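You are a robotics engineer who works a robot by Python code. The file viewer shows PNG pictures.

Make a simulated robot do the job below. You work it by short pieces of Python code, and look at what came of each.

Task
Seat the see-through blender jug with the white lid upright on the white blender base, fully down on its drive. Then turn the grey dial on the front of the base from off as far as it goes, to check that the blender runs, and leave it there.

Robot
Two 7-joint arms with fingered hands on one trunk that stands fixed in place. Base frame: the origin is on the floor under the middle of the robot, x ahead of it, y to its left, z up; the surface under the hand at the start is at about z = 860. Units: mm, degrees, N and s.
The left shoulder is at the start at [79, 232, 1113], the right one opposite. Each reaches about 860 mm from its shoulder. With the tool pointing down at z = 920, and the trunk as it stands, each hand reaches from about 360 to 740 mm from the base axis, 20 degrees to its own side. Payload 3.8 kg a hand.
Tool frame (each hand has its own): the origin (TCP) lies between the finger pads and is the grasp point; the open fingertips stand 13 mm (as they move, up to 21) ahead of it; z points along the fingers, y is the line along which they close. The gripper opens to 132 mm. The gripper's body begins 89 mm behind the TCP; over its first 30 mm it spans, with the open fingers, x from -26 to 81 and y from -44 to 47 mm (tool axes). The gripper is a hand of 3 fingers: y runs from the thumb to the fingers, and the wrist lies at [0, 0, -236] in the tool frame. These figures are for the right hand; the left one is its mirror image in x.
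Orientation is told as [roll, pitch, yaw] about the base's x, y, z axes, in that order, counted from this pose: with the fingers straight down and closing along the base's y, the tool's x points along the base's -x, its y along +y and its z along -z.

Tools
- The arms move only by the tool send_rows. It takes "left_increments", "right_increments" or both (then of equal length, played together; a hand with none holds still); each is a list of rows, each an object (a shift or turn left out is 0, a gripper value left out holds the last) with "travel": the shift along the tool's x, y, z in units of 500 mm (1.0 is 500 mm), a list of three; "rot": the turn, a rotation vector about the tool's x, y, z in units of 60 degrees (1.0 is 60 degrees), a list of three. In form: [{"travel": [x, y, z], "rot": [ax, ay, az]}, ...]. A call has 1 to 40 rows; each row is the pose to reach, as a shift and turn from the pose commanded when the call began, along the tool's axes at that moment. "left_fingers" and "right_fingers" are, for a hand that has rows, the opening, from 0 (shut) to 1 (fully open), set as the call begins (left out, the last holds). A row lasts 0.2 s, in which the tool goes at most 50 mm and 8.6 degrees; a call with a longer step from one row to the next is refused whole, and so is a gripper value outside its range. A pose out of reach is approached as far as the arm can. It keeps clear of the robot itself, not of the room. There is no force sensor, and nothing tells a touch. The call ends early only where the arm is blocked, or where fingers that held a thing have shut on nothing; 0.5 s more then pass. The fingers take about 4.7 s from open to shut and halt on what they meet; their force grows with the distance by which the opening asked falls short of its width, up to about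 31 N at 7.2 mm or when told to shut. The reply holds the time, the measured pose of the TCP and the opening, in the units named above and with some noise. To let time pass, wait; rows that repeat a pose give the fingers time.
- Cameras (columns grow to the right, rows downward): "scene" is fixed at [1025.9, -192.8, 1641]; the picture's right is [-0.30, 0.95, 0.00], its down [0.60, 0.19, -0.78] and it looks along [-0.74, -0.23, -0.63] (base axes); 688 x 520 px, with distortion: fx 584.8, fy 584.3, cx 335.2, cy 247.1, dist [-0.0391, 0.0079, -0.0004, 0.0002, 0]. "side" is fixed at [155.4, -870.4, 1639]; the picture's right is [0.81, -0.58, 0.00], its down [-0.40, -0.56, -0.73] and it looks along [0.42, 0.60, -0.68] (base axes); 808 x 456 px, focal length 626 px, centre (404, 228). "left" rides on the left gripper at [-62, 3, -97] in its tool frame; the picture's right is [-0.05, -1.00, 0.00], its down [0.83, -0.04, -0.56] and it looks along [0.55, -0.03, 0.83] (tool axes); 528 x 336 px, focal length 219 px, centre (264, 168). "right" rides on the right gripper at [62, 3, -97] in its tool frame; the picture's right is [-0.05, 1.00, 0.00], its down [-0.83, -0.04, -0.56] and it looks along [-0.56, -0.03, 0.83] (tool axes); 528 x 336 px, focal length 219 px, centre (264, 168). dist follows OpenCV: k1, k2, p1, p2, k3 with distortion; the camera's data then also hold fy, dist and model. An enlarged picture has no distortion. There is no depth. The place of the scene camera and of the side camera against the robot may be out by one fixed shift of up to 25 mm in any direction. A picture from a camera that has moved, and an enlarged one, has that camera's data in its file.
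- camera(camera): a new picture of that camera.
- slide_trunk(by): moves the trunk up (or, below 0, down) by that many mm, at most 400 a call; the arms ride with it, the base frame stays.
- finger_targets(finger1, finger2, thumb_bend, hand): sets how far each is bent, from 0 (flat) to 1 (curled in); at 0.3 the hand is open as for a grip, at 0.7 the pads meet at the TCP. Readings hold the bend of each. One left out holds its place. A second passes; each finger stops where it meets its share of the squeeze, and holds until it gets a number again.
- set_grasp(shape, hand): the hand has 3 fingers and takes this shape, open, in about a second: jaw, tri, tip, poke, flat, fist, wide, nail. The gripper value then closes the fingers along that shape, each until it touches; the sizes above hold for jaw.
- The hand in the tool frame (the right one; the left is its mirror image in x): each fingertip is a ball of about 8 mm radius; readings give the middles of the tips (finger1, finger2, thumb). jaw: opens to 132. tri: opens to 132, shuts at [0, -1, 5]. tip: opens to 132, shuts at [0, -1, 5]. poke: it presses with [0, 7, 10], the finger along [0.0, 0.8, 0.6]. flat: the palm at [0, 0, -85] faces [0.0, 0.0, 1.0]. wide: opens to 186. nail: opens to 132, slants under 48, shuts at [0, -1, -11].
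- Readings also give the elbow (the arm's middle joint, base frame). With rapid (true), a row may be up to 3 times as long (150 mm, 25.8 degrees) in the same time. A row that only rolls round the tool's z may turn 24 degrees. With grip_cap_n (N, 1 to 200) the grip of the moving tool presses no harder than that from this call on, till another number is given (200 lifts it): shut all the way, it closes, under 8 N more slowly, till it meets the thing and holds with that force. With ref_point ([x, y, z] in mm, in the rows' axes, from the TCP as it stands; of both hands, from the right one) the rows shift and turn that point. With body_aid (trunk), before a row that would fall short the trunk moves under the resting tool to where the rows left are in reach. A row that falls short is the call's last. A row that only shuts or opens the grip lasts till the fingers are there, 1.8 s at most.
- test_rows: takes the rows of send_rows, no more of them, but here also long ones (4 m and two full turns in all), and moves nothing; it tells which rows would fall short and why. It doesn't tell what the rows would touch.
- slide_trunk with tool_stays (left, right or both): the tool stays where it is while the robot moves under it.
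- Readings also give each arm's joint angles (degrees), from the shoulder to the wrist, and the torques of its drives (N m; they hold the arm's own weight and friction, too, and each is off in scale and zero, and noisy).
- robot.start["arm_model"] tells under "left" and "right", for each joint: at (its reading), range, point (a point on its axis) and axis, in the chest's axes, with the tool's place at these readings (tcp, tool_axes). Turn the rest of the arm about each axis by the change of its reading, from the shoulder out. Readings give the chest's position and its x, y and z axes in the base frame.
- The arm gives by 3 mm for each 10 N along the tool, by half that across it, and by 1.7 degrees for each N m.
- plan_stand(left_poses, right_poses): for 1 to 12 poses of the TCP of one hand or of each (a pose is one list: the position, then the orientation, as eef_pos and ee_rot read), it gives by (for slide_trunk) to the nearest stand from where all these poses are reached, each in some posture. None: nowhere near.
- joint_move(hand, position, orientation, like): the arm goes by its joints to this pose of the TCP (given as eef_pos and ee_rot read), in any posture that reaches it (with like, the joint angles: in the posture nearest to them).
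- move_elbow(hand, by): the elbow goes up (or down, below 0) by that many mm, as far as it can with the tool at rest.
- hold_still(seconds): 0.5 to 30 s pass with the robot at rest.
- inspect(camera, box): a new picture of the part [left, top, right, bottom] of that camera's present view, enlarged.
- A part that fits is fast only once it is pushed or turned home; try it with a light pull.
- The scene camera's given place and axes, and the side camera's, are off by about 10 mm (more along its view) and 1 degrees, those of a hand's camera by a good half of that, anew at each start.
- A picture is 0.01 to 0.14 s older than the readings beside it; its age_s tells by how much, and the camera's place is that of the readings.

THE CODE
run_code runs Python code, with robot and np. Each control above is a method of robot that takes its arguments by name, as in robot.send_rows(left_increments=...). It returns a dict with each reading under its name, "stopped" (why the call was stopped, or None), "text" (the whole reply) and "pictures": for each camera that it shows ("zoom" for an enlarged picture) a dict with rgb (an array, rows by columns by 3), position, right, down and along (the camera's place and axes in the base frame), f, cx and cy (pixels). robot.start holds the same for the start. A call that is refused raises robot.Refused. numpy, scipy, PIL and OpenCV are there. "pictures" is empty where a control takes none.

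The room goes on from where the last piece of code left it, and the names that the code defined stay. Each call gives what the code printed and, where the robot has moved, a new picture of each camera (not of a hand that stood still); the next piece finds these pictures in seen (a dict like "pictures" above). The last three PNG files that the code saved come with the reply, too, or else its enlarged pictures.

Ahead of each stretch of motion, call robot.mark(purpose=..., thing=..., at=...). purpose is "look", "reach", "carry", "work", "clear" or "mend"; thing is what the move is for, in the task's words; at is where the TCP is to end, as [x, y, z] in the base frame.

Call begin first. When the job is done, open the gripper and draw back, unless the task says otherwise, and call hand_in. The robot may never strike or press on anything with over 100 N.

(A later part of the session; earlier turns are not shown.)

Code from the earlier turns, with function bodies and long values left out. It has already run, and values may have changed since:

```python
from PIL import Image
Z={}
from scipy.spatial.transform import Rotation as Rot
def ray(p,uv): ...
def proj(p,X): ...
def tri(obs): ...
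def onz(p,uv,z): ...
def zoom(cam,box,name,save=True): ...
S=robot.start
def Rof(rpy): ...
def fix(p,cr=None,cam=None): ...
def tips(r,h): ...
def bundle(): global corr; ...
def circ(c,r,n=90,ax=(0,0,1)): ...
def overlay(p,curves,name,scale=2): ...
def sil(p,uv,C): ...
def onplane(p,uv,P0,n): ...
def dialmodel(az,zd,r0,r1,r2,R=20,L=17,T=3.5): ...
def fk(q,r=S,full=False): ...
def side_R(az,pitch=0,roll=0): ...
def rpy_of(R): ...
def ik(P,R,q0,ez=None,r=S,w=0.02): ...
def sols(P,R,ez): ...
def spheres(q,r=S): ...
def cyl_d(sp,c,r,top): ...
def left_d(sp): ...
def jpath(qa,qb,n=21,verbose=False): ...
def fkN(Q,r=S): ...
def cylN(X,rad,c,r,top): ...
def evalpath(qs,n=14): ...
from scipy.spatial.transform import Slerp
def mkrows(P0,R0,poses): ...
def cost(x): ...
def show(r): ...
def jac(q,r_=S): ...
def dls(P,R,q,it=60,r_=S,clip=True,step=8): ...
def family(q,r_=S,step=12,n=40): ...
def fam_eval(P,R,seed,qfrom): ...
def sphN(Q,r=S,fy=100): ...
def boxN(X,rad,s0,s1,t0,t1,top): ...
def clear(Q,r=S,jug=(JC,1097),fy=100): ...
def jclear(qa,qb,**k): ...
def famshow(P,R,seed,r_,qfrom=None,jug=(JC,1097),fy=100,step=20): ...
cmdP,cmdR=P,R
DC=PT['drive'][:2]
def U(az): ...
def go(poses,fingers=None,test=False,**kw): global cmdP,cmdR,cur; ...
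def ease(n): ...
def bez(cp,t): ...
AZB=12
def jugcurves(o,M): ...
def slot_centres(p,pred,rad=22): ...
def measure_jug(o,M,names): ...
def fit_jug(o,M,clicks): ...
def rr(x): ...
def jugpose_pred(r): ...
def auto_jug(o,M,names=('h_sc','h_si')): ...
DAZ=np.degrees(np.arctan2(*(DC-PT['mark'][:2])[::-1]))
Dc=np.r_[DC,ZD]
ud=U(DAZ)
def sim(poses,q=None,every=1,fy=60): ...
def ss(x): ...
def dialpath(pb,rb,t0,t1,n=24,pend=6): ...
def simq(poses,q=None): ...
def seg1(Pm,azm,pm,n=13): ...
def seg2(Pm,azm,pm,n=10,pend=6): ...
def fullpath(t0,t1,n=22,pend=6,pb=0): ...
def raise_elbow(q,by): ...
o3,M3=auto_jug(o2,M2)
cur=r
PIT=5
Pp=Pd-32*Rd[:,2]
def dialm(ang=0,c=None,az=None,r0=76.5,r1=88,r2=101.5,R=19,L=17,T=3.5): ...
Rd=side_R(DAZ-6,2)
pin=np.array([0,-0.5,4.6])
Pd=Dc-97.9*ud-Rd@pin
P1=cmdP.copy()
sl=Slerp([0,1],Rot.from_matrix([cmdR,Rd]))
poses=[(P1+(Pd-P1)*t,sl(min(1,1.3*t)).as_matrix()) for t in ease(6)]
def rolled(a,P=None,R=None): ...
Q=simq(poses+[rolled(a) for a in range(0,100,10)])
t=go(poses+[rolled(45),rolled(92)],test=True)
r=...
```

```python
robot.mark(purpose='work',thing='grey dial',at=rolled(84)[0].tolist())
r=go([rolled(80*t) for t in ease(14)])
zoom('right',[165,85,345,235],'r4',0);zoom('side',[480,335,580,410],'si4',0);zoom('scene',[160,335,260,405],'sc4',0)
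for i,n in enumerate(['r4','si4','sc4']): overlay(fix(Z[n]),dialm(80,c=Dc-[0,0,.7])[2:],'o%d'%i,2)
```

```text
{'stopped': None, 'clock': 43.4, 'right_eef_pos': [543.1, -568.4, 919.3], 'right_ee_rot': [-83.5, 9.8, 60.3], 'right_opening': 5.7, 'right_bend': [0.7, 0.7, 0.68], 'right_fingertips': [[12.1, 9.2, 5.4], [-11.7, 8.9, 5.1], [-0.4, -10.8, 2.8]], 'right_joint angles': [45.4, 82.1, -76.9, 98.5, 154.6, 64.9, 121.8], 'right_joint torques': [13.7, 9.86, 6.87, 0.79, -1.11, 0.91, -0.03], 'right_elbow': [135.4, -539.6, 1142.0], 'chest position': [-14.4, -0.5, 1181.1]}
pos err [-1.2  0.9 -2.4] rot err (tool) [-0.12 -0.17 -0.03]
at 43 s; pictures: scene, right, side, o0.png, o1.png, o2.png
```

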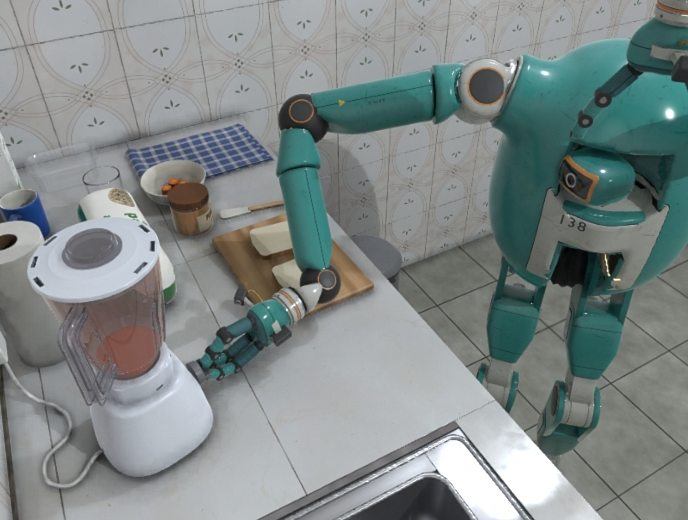

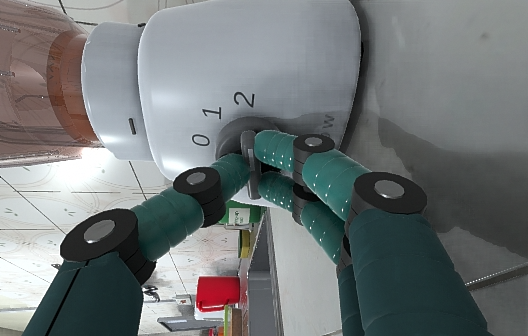

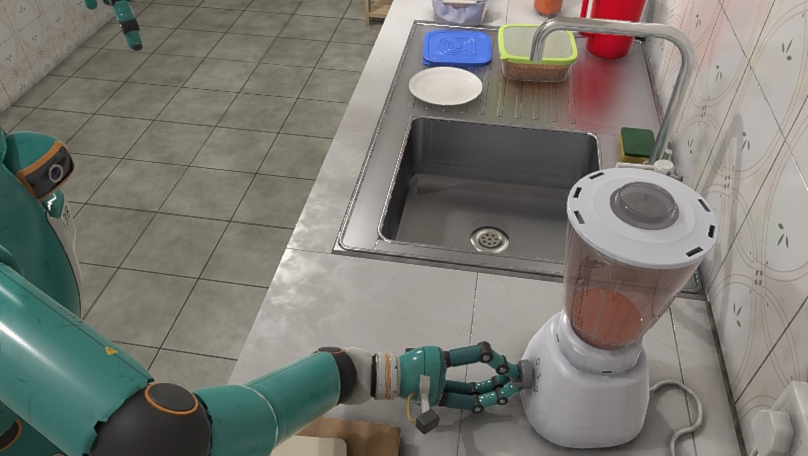

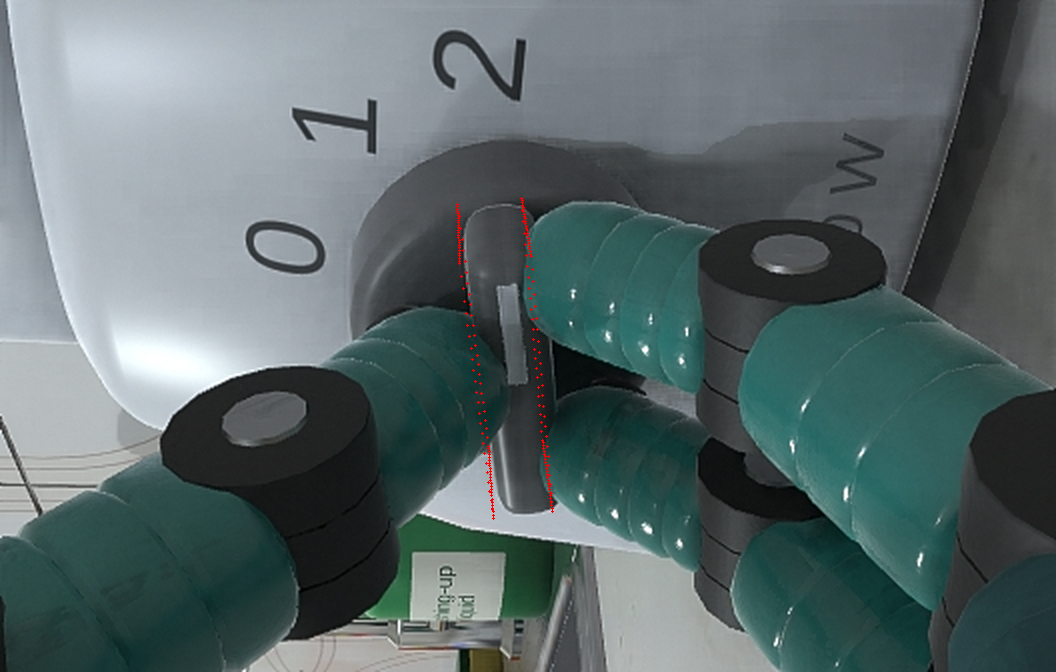

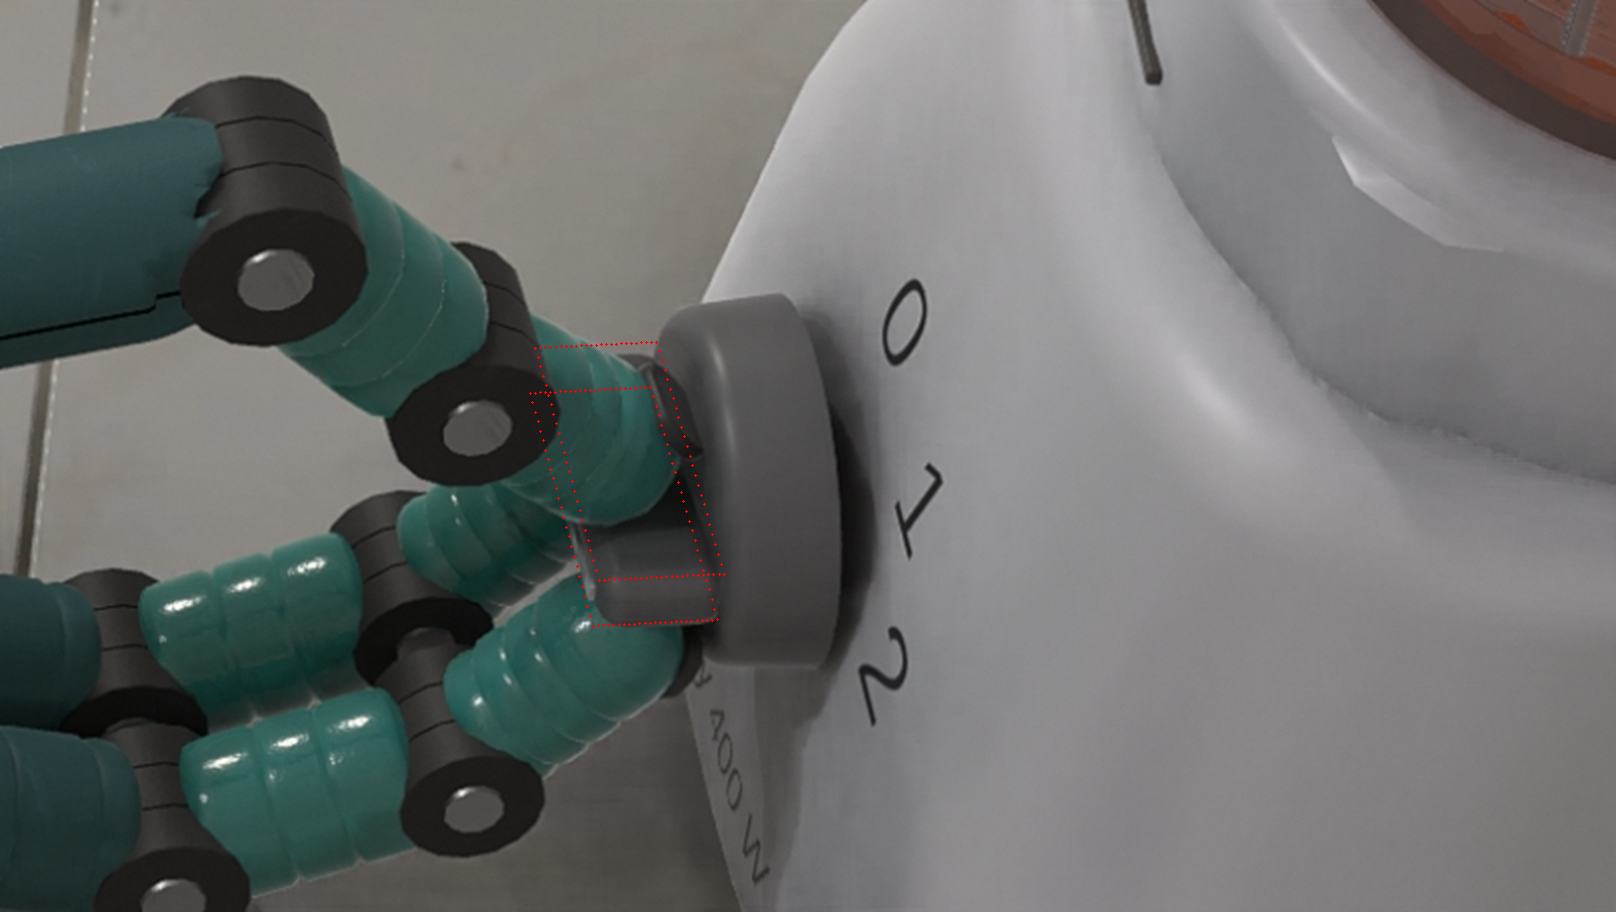

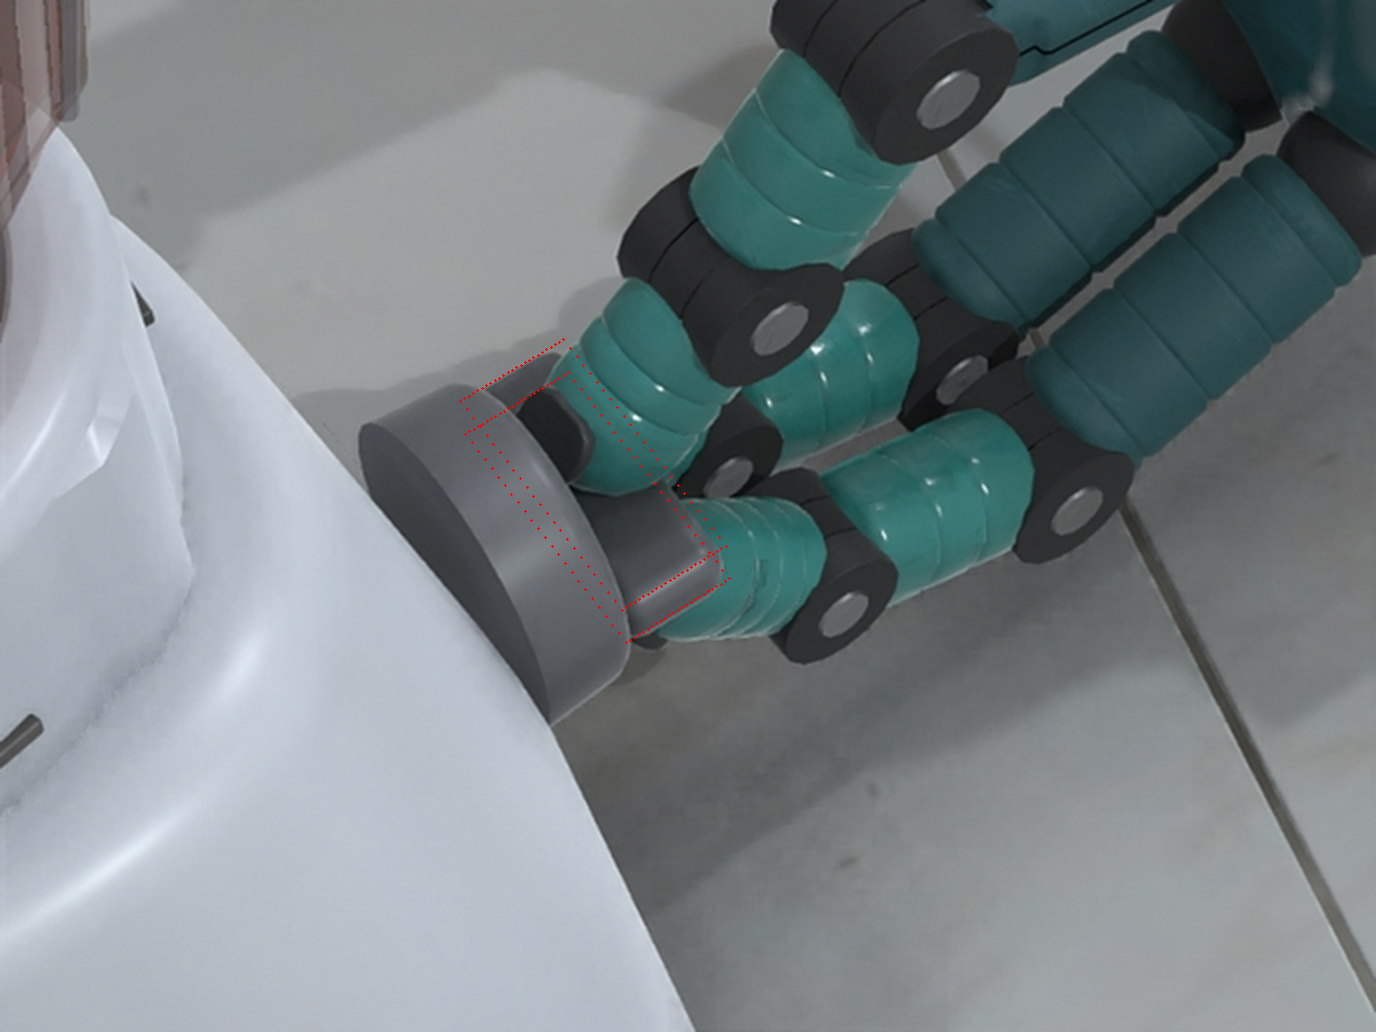

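```python
r=go([rolled(a) for a in (82.5,84.5,86)])
zoom('right',[165,85,345,235],'r5',0);zoom('side',[480,335,580,410],'si5',0);zoom('scene',[160,335,260,405],'sc5',0)
def pair(a,b,box,name,s=3):
    ims=[Image.fromarray(Z[n]['rgb']).crop(box) for n in (a,b)];w,h=ims[0].size
    im=Image.new('RGB',(2*w*s,h*s))
    for i,m in enumerate(ims): im.paste(m.resize((w*s,h*s),Image.LANCZOS),(i*w*s,0))
    im.save(name+'.png')
pair('r4','r5',(160,10,350,290),'o0');pair('si4','si5',(250,130,480,370),'o1');pair('sc4','sc5',(170,140,420,370),'o2')
```

```text
{'stopped': None, 'clock': 44.3, 'right_eef_pos': [543.0, -568.4, 919.2], 'right_ee_rot': [-83.6, 4.1, 60.2], 'right_opening': 5.4, 'right_bend': [0.7, 0.69, 0.68], 'right_fingertips': [[12.0, 7.3, 4.1], [-12.3, 9.7, 5.5], [-0.4, -10.8, 2.8]], 'right_joint angles': [44.0, 82.1, -75.3, 98.4, 153.6, 64.1, 127.5], 'right_joint torques': [13.12, 10.06, 6.86, 0.31, -0.96, 0.96, 0.23], 'right_elbow': [133.1, -539.9, 1141.6], 'chest position': [-14.4, -0.4, 1181.2]}
pos err [-1.3  0.9 -2.5] rot err (tool) [-0.26 -0.07 -0.32]
at 44 s; pictures: scene, right, side, o0.png, o1.png, o2.png
```

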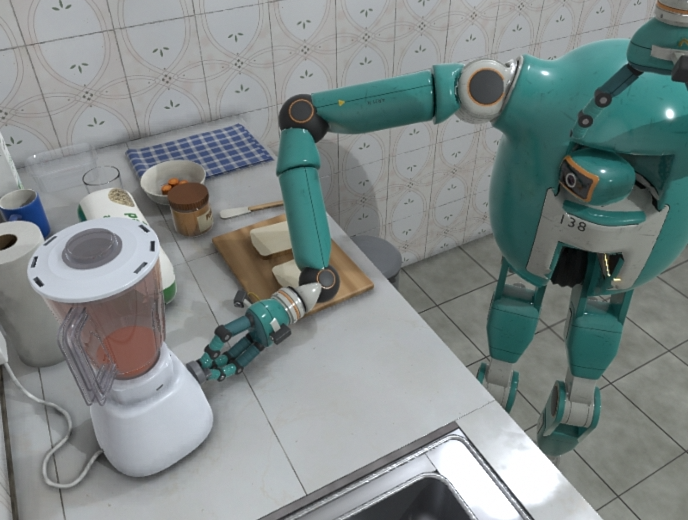

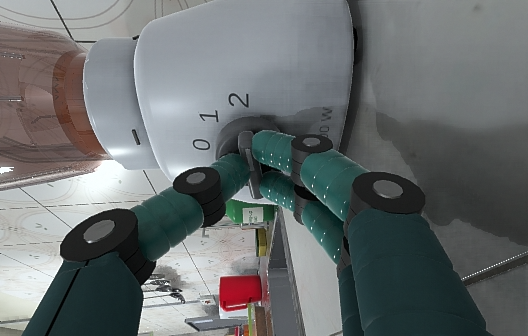

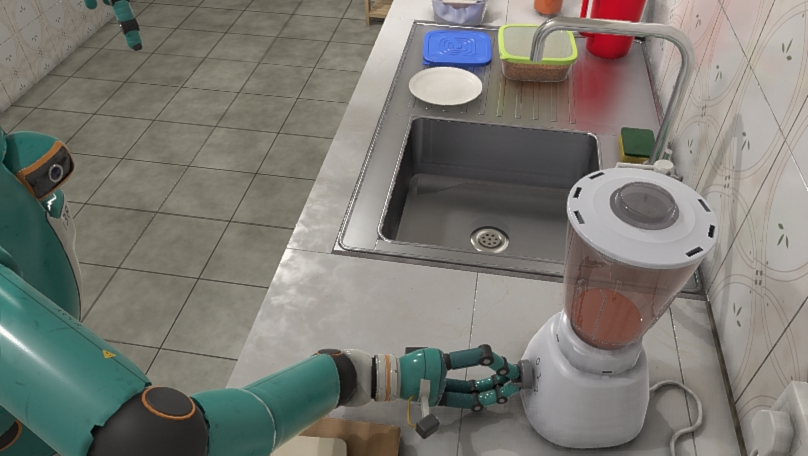

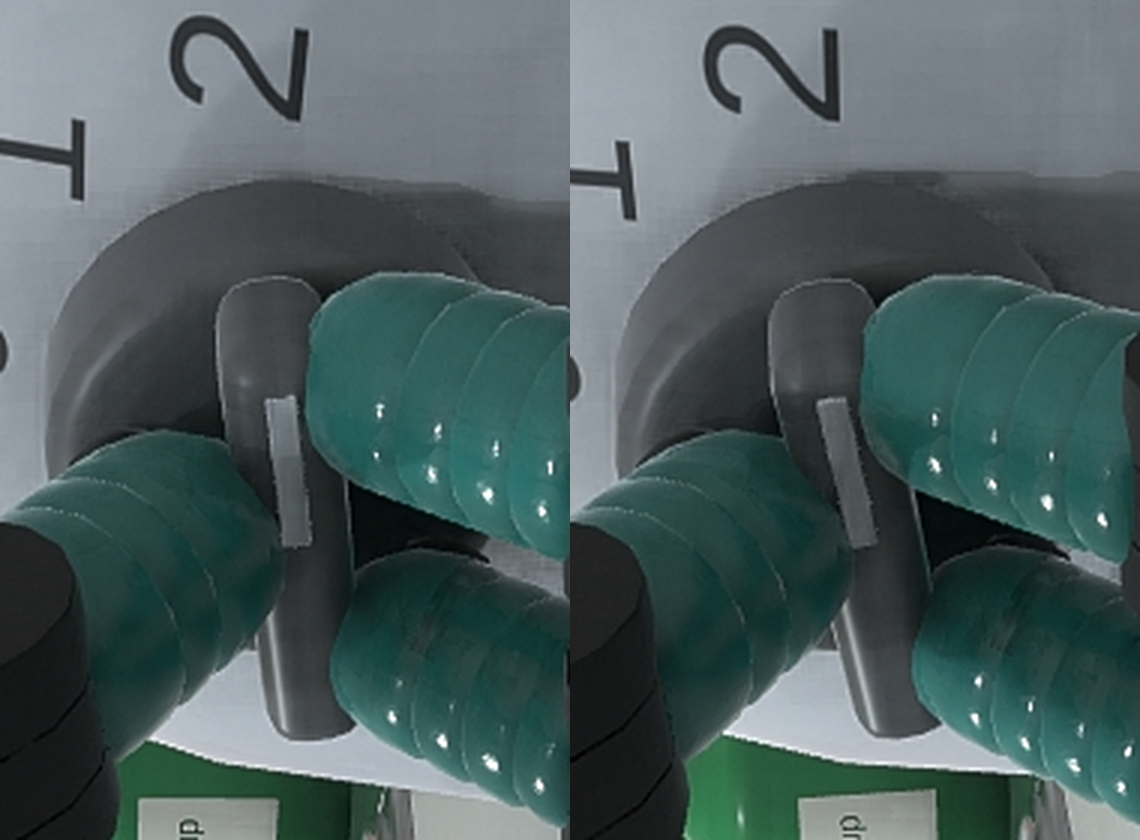

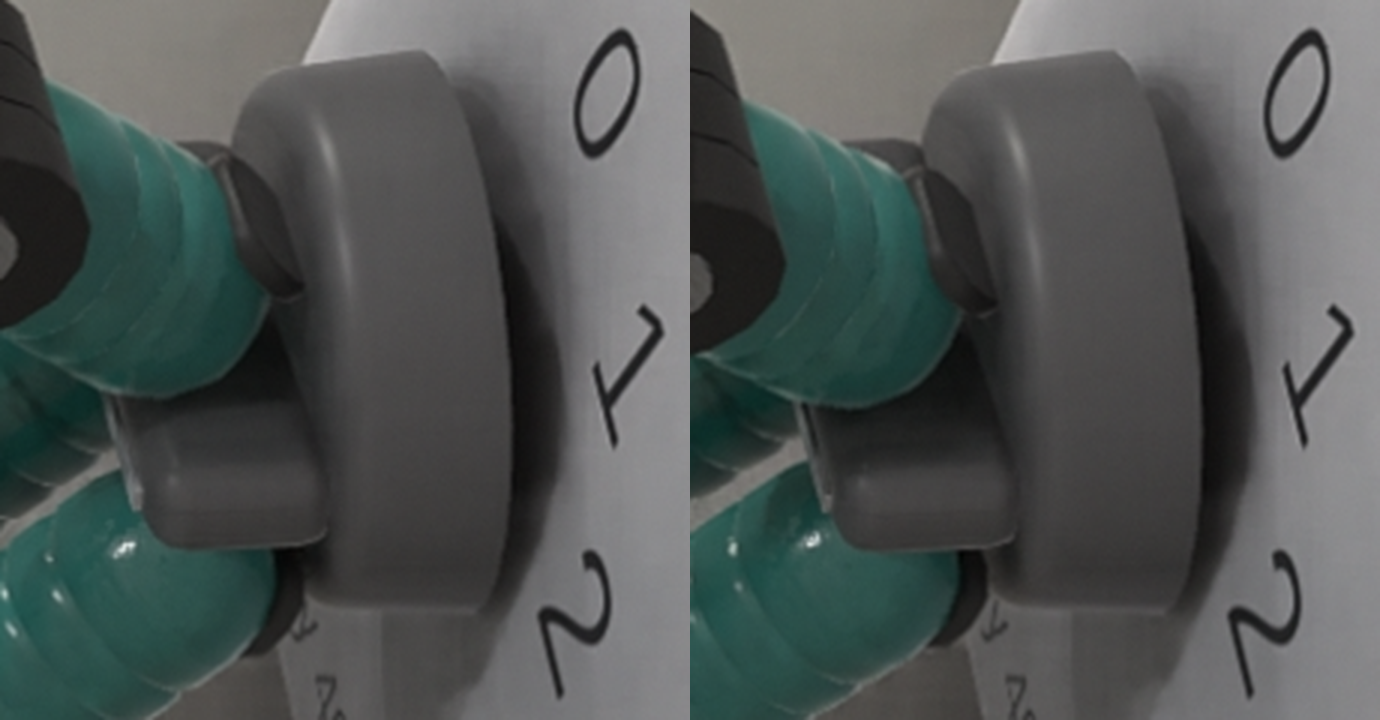

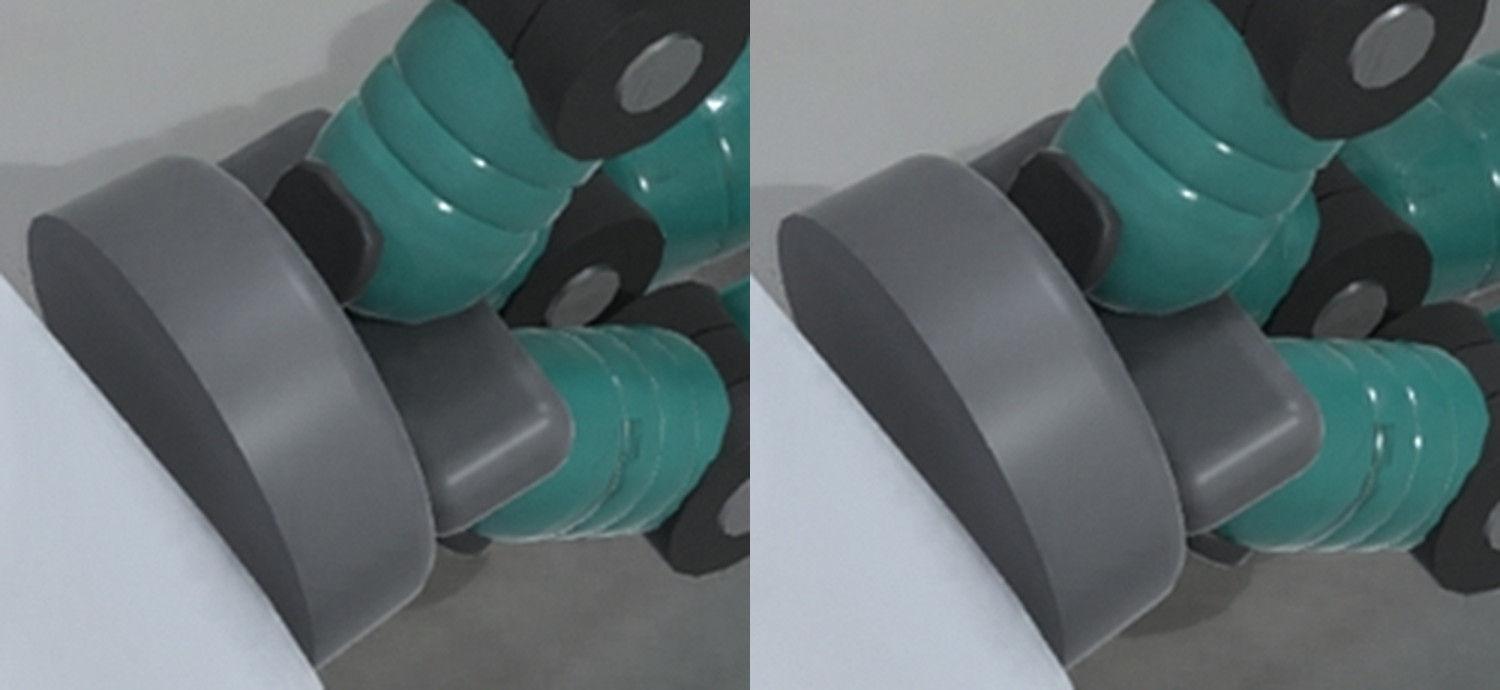

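```python
P1=cmdP.copy();Pe=P1-100*ud+[0,0,125]
poses=[(bez([P1,P1-55*ud+[0,0,5],Pe+[0,0,-60],Pe],t),cmdR) for t in ease(13)]
Q=simq(poses);print(Q[-1].round(0),clear(Q,cur,(DC,1221),30));t=go(poses,test=True);print(t)
robot.mark(purpose='clear',thing='grey dial',at=Pe.tolist())
r=go([(cmdP,cmdR)],fingers=0.13)
if t.startswith('every') and r['right_opening']>18:
    r=go(poses,fingers=0.62)
zoom('side',[560,145,750,270],'h_si',0);zoom('scene',[5,190,185,320],'h_sc',0)
o4,M4=auto_jug(o3,M3)
zoom('side',[480,335,580,410],'si6',0);overlay(fix(Z['si6']),dialm(80,c=Dc-[0,0,.7])[2:],'o0',1)
zoom('side',[490,160,730,456],'fin_si');zoom('scene',[10,210,250,490],'fin_sc')
```

```text
[ 51. 104. -77. 133. 164.  76. 121.] {'jug': 26, 'ctr': 11, 'oth': 154}
every row is in reach
right fingertips at the last pose, as now bent (base frame): [[456.0, -529.0, 1039.0], [468.0, -509.0, 1036.0], [463.0, -518.0, 1056.0]]
{'stopped': None, 'clock': 45.8, 'right_eef_pos': [544.5, -569.3, 922.3], 'right_ee_rot': [-83.8, 3.9, 60.3], 'right_opening': 24.3, 'right_bend': [0.63, 0.63, 0.63], 'right_fingertips': [[11.6, 20.5, 5.2], [-12.7, 19.9, 5.4], [-0.2, -22.2, 4.1]], 'right_joint angles': [44.0, 82.0, -75.2, 98.3, 153.6, 64.0, 127.6], 'right_joint torques': [9.86, 9.53, 4.52, 0.56, -0.37, 0.66, -0.11], 'right_elbow': [131.8, -542.0, 1140.6], 'chest position': [-14.4, 1.3, 1181.4]}
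pos err [ 0.2 -0.   0.6] rot err (tool) [-0.05 -0.19 -0.13]
{'stopped': None, 'clock': 48.9, 'right_eef_pos': [459.7, -516.1, 1046.4], 'right_ee_rot': [-83.8, 4.0, 60.1], 'right_opening': 116.0, 'right_bend': [0.35, 0.35, 0.35], 'right_fingertips': [[12.1, 65.4, 5.7], [-11.9, 65.8, 4.4], [0.3, -67.0, 3.4]], 'right_joint angles': [62.3, 104.2, -89.0, 132.8, 164.0, 76.4, 121.9], 'right_joint torques': [6.69, 6.37, 4.41, 0.39, -0.44, 0.67, -0.12], 'right_elbow': [73.7, -551.4, 1253.0], 'chest position': [-14.2, 1.2, 1181.1]}
pos err [ 0.3  0.3 -0.3] rot err (tool) [-0.06  0.02 -0.21]
[0, 1, 2, 3, 4, 5, 0, 1, 2, 3, 4, 5] res mm 0.52 bottom [ 630.6 -623.6  985. ] lid [ 631.6 -622.6 1205.3] tilt [0.27 0.25] yaw -23.2
at 49 s; pictures: scene, right, side, o0.png, fin_si.png, fin_sc.png
```

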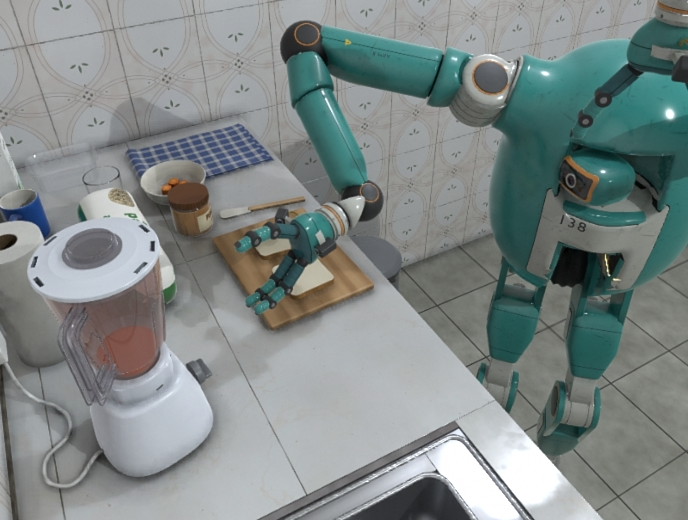

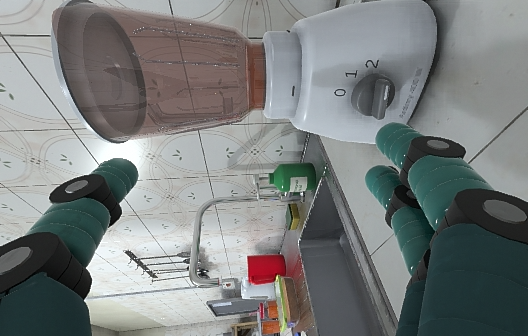

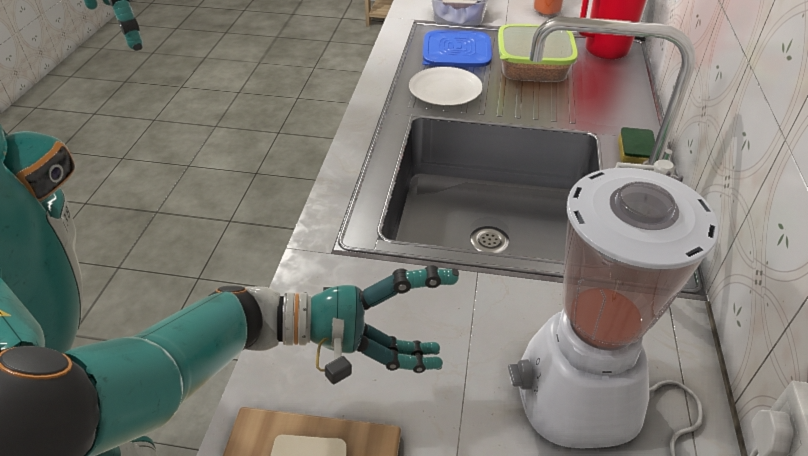

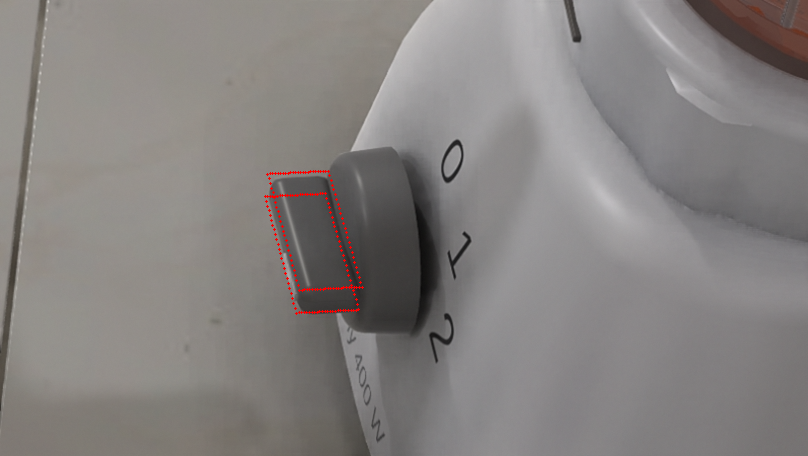

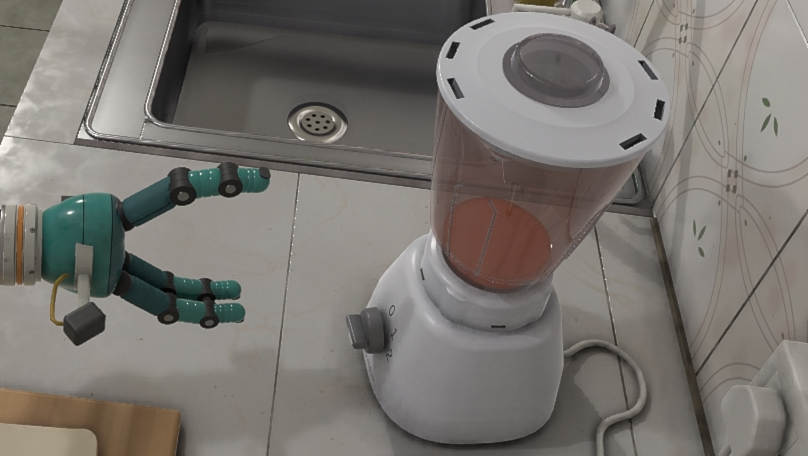

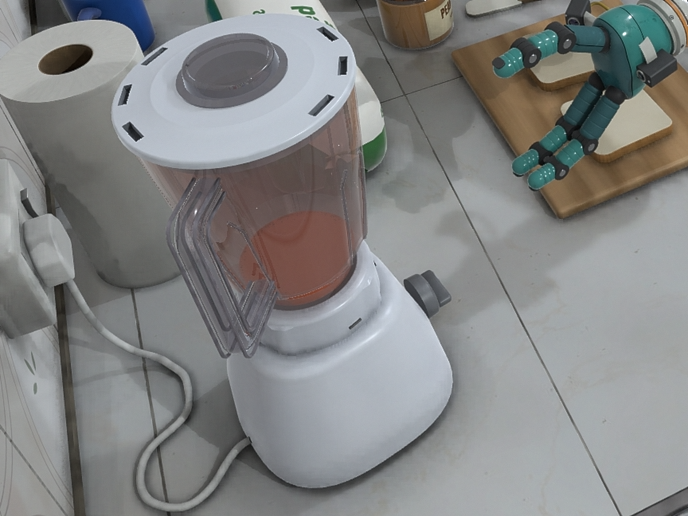

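```python
p=zoom('right',[235,15,425,140],'fin_r',0)
Image.fromarray(p['rgb']).rotate(-90,expand=True).resize((672,1056),Image.LANCZOS).save('fin_r.png')
a=S['pictures']['scene']['rgb'].astype(int);b=robot.camera(camera='scene')['pictures']['scene']['rgb'].astype(int)
Image.fromarray(np.clip(np.abs(a-b)*3,0,255).astype(np.uint8)).save('diff.png')
```

```text
at 49 s; pictures: fin_r.png, diff.png
```

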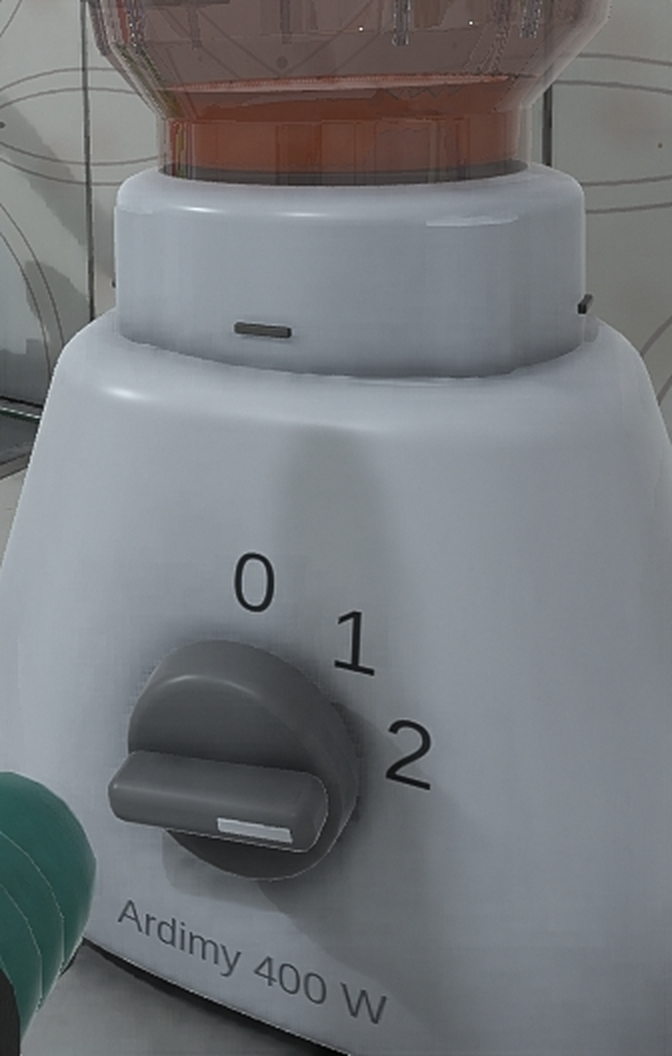

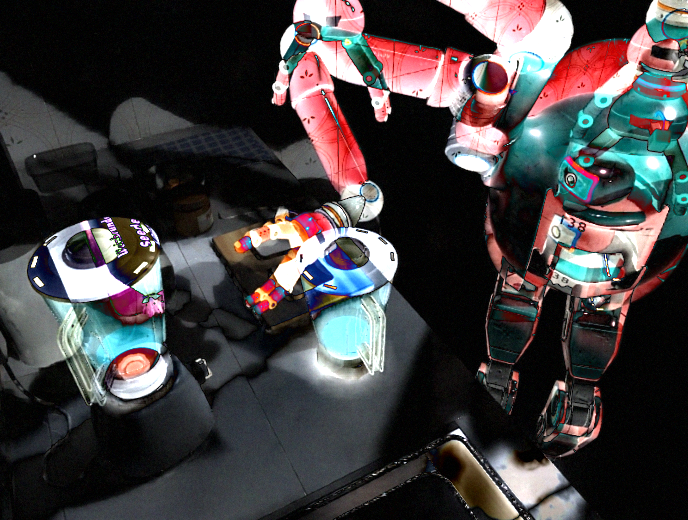

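Request:
hand_in()

```text
Handed in.
```

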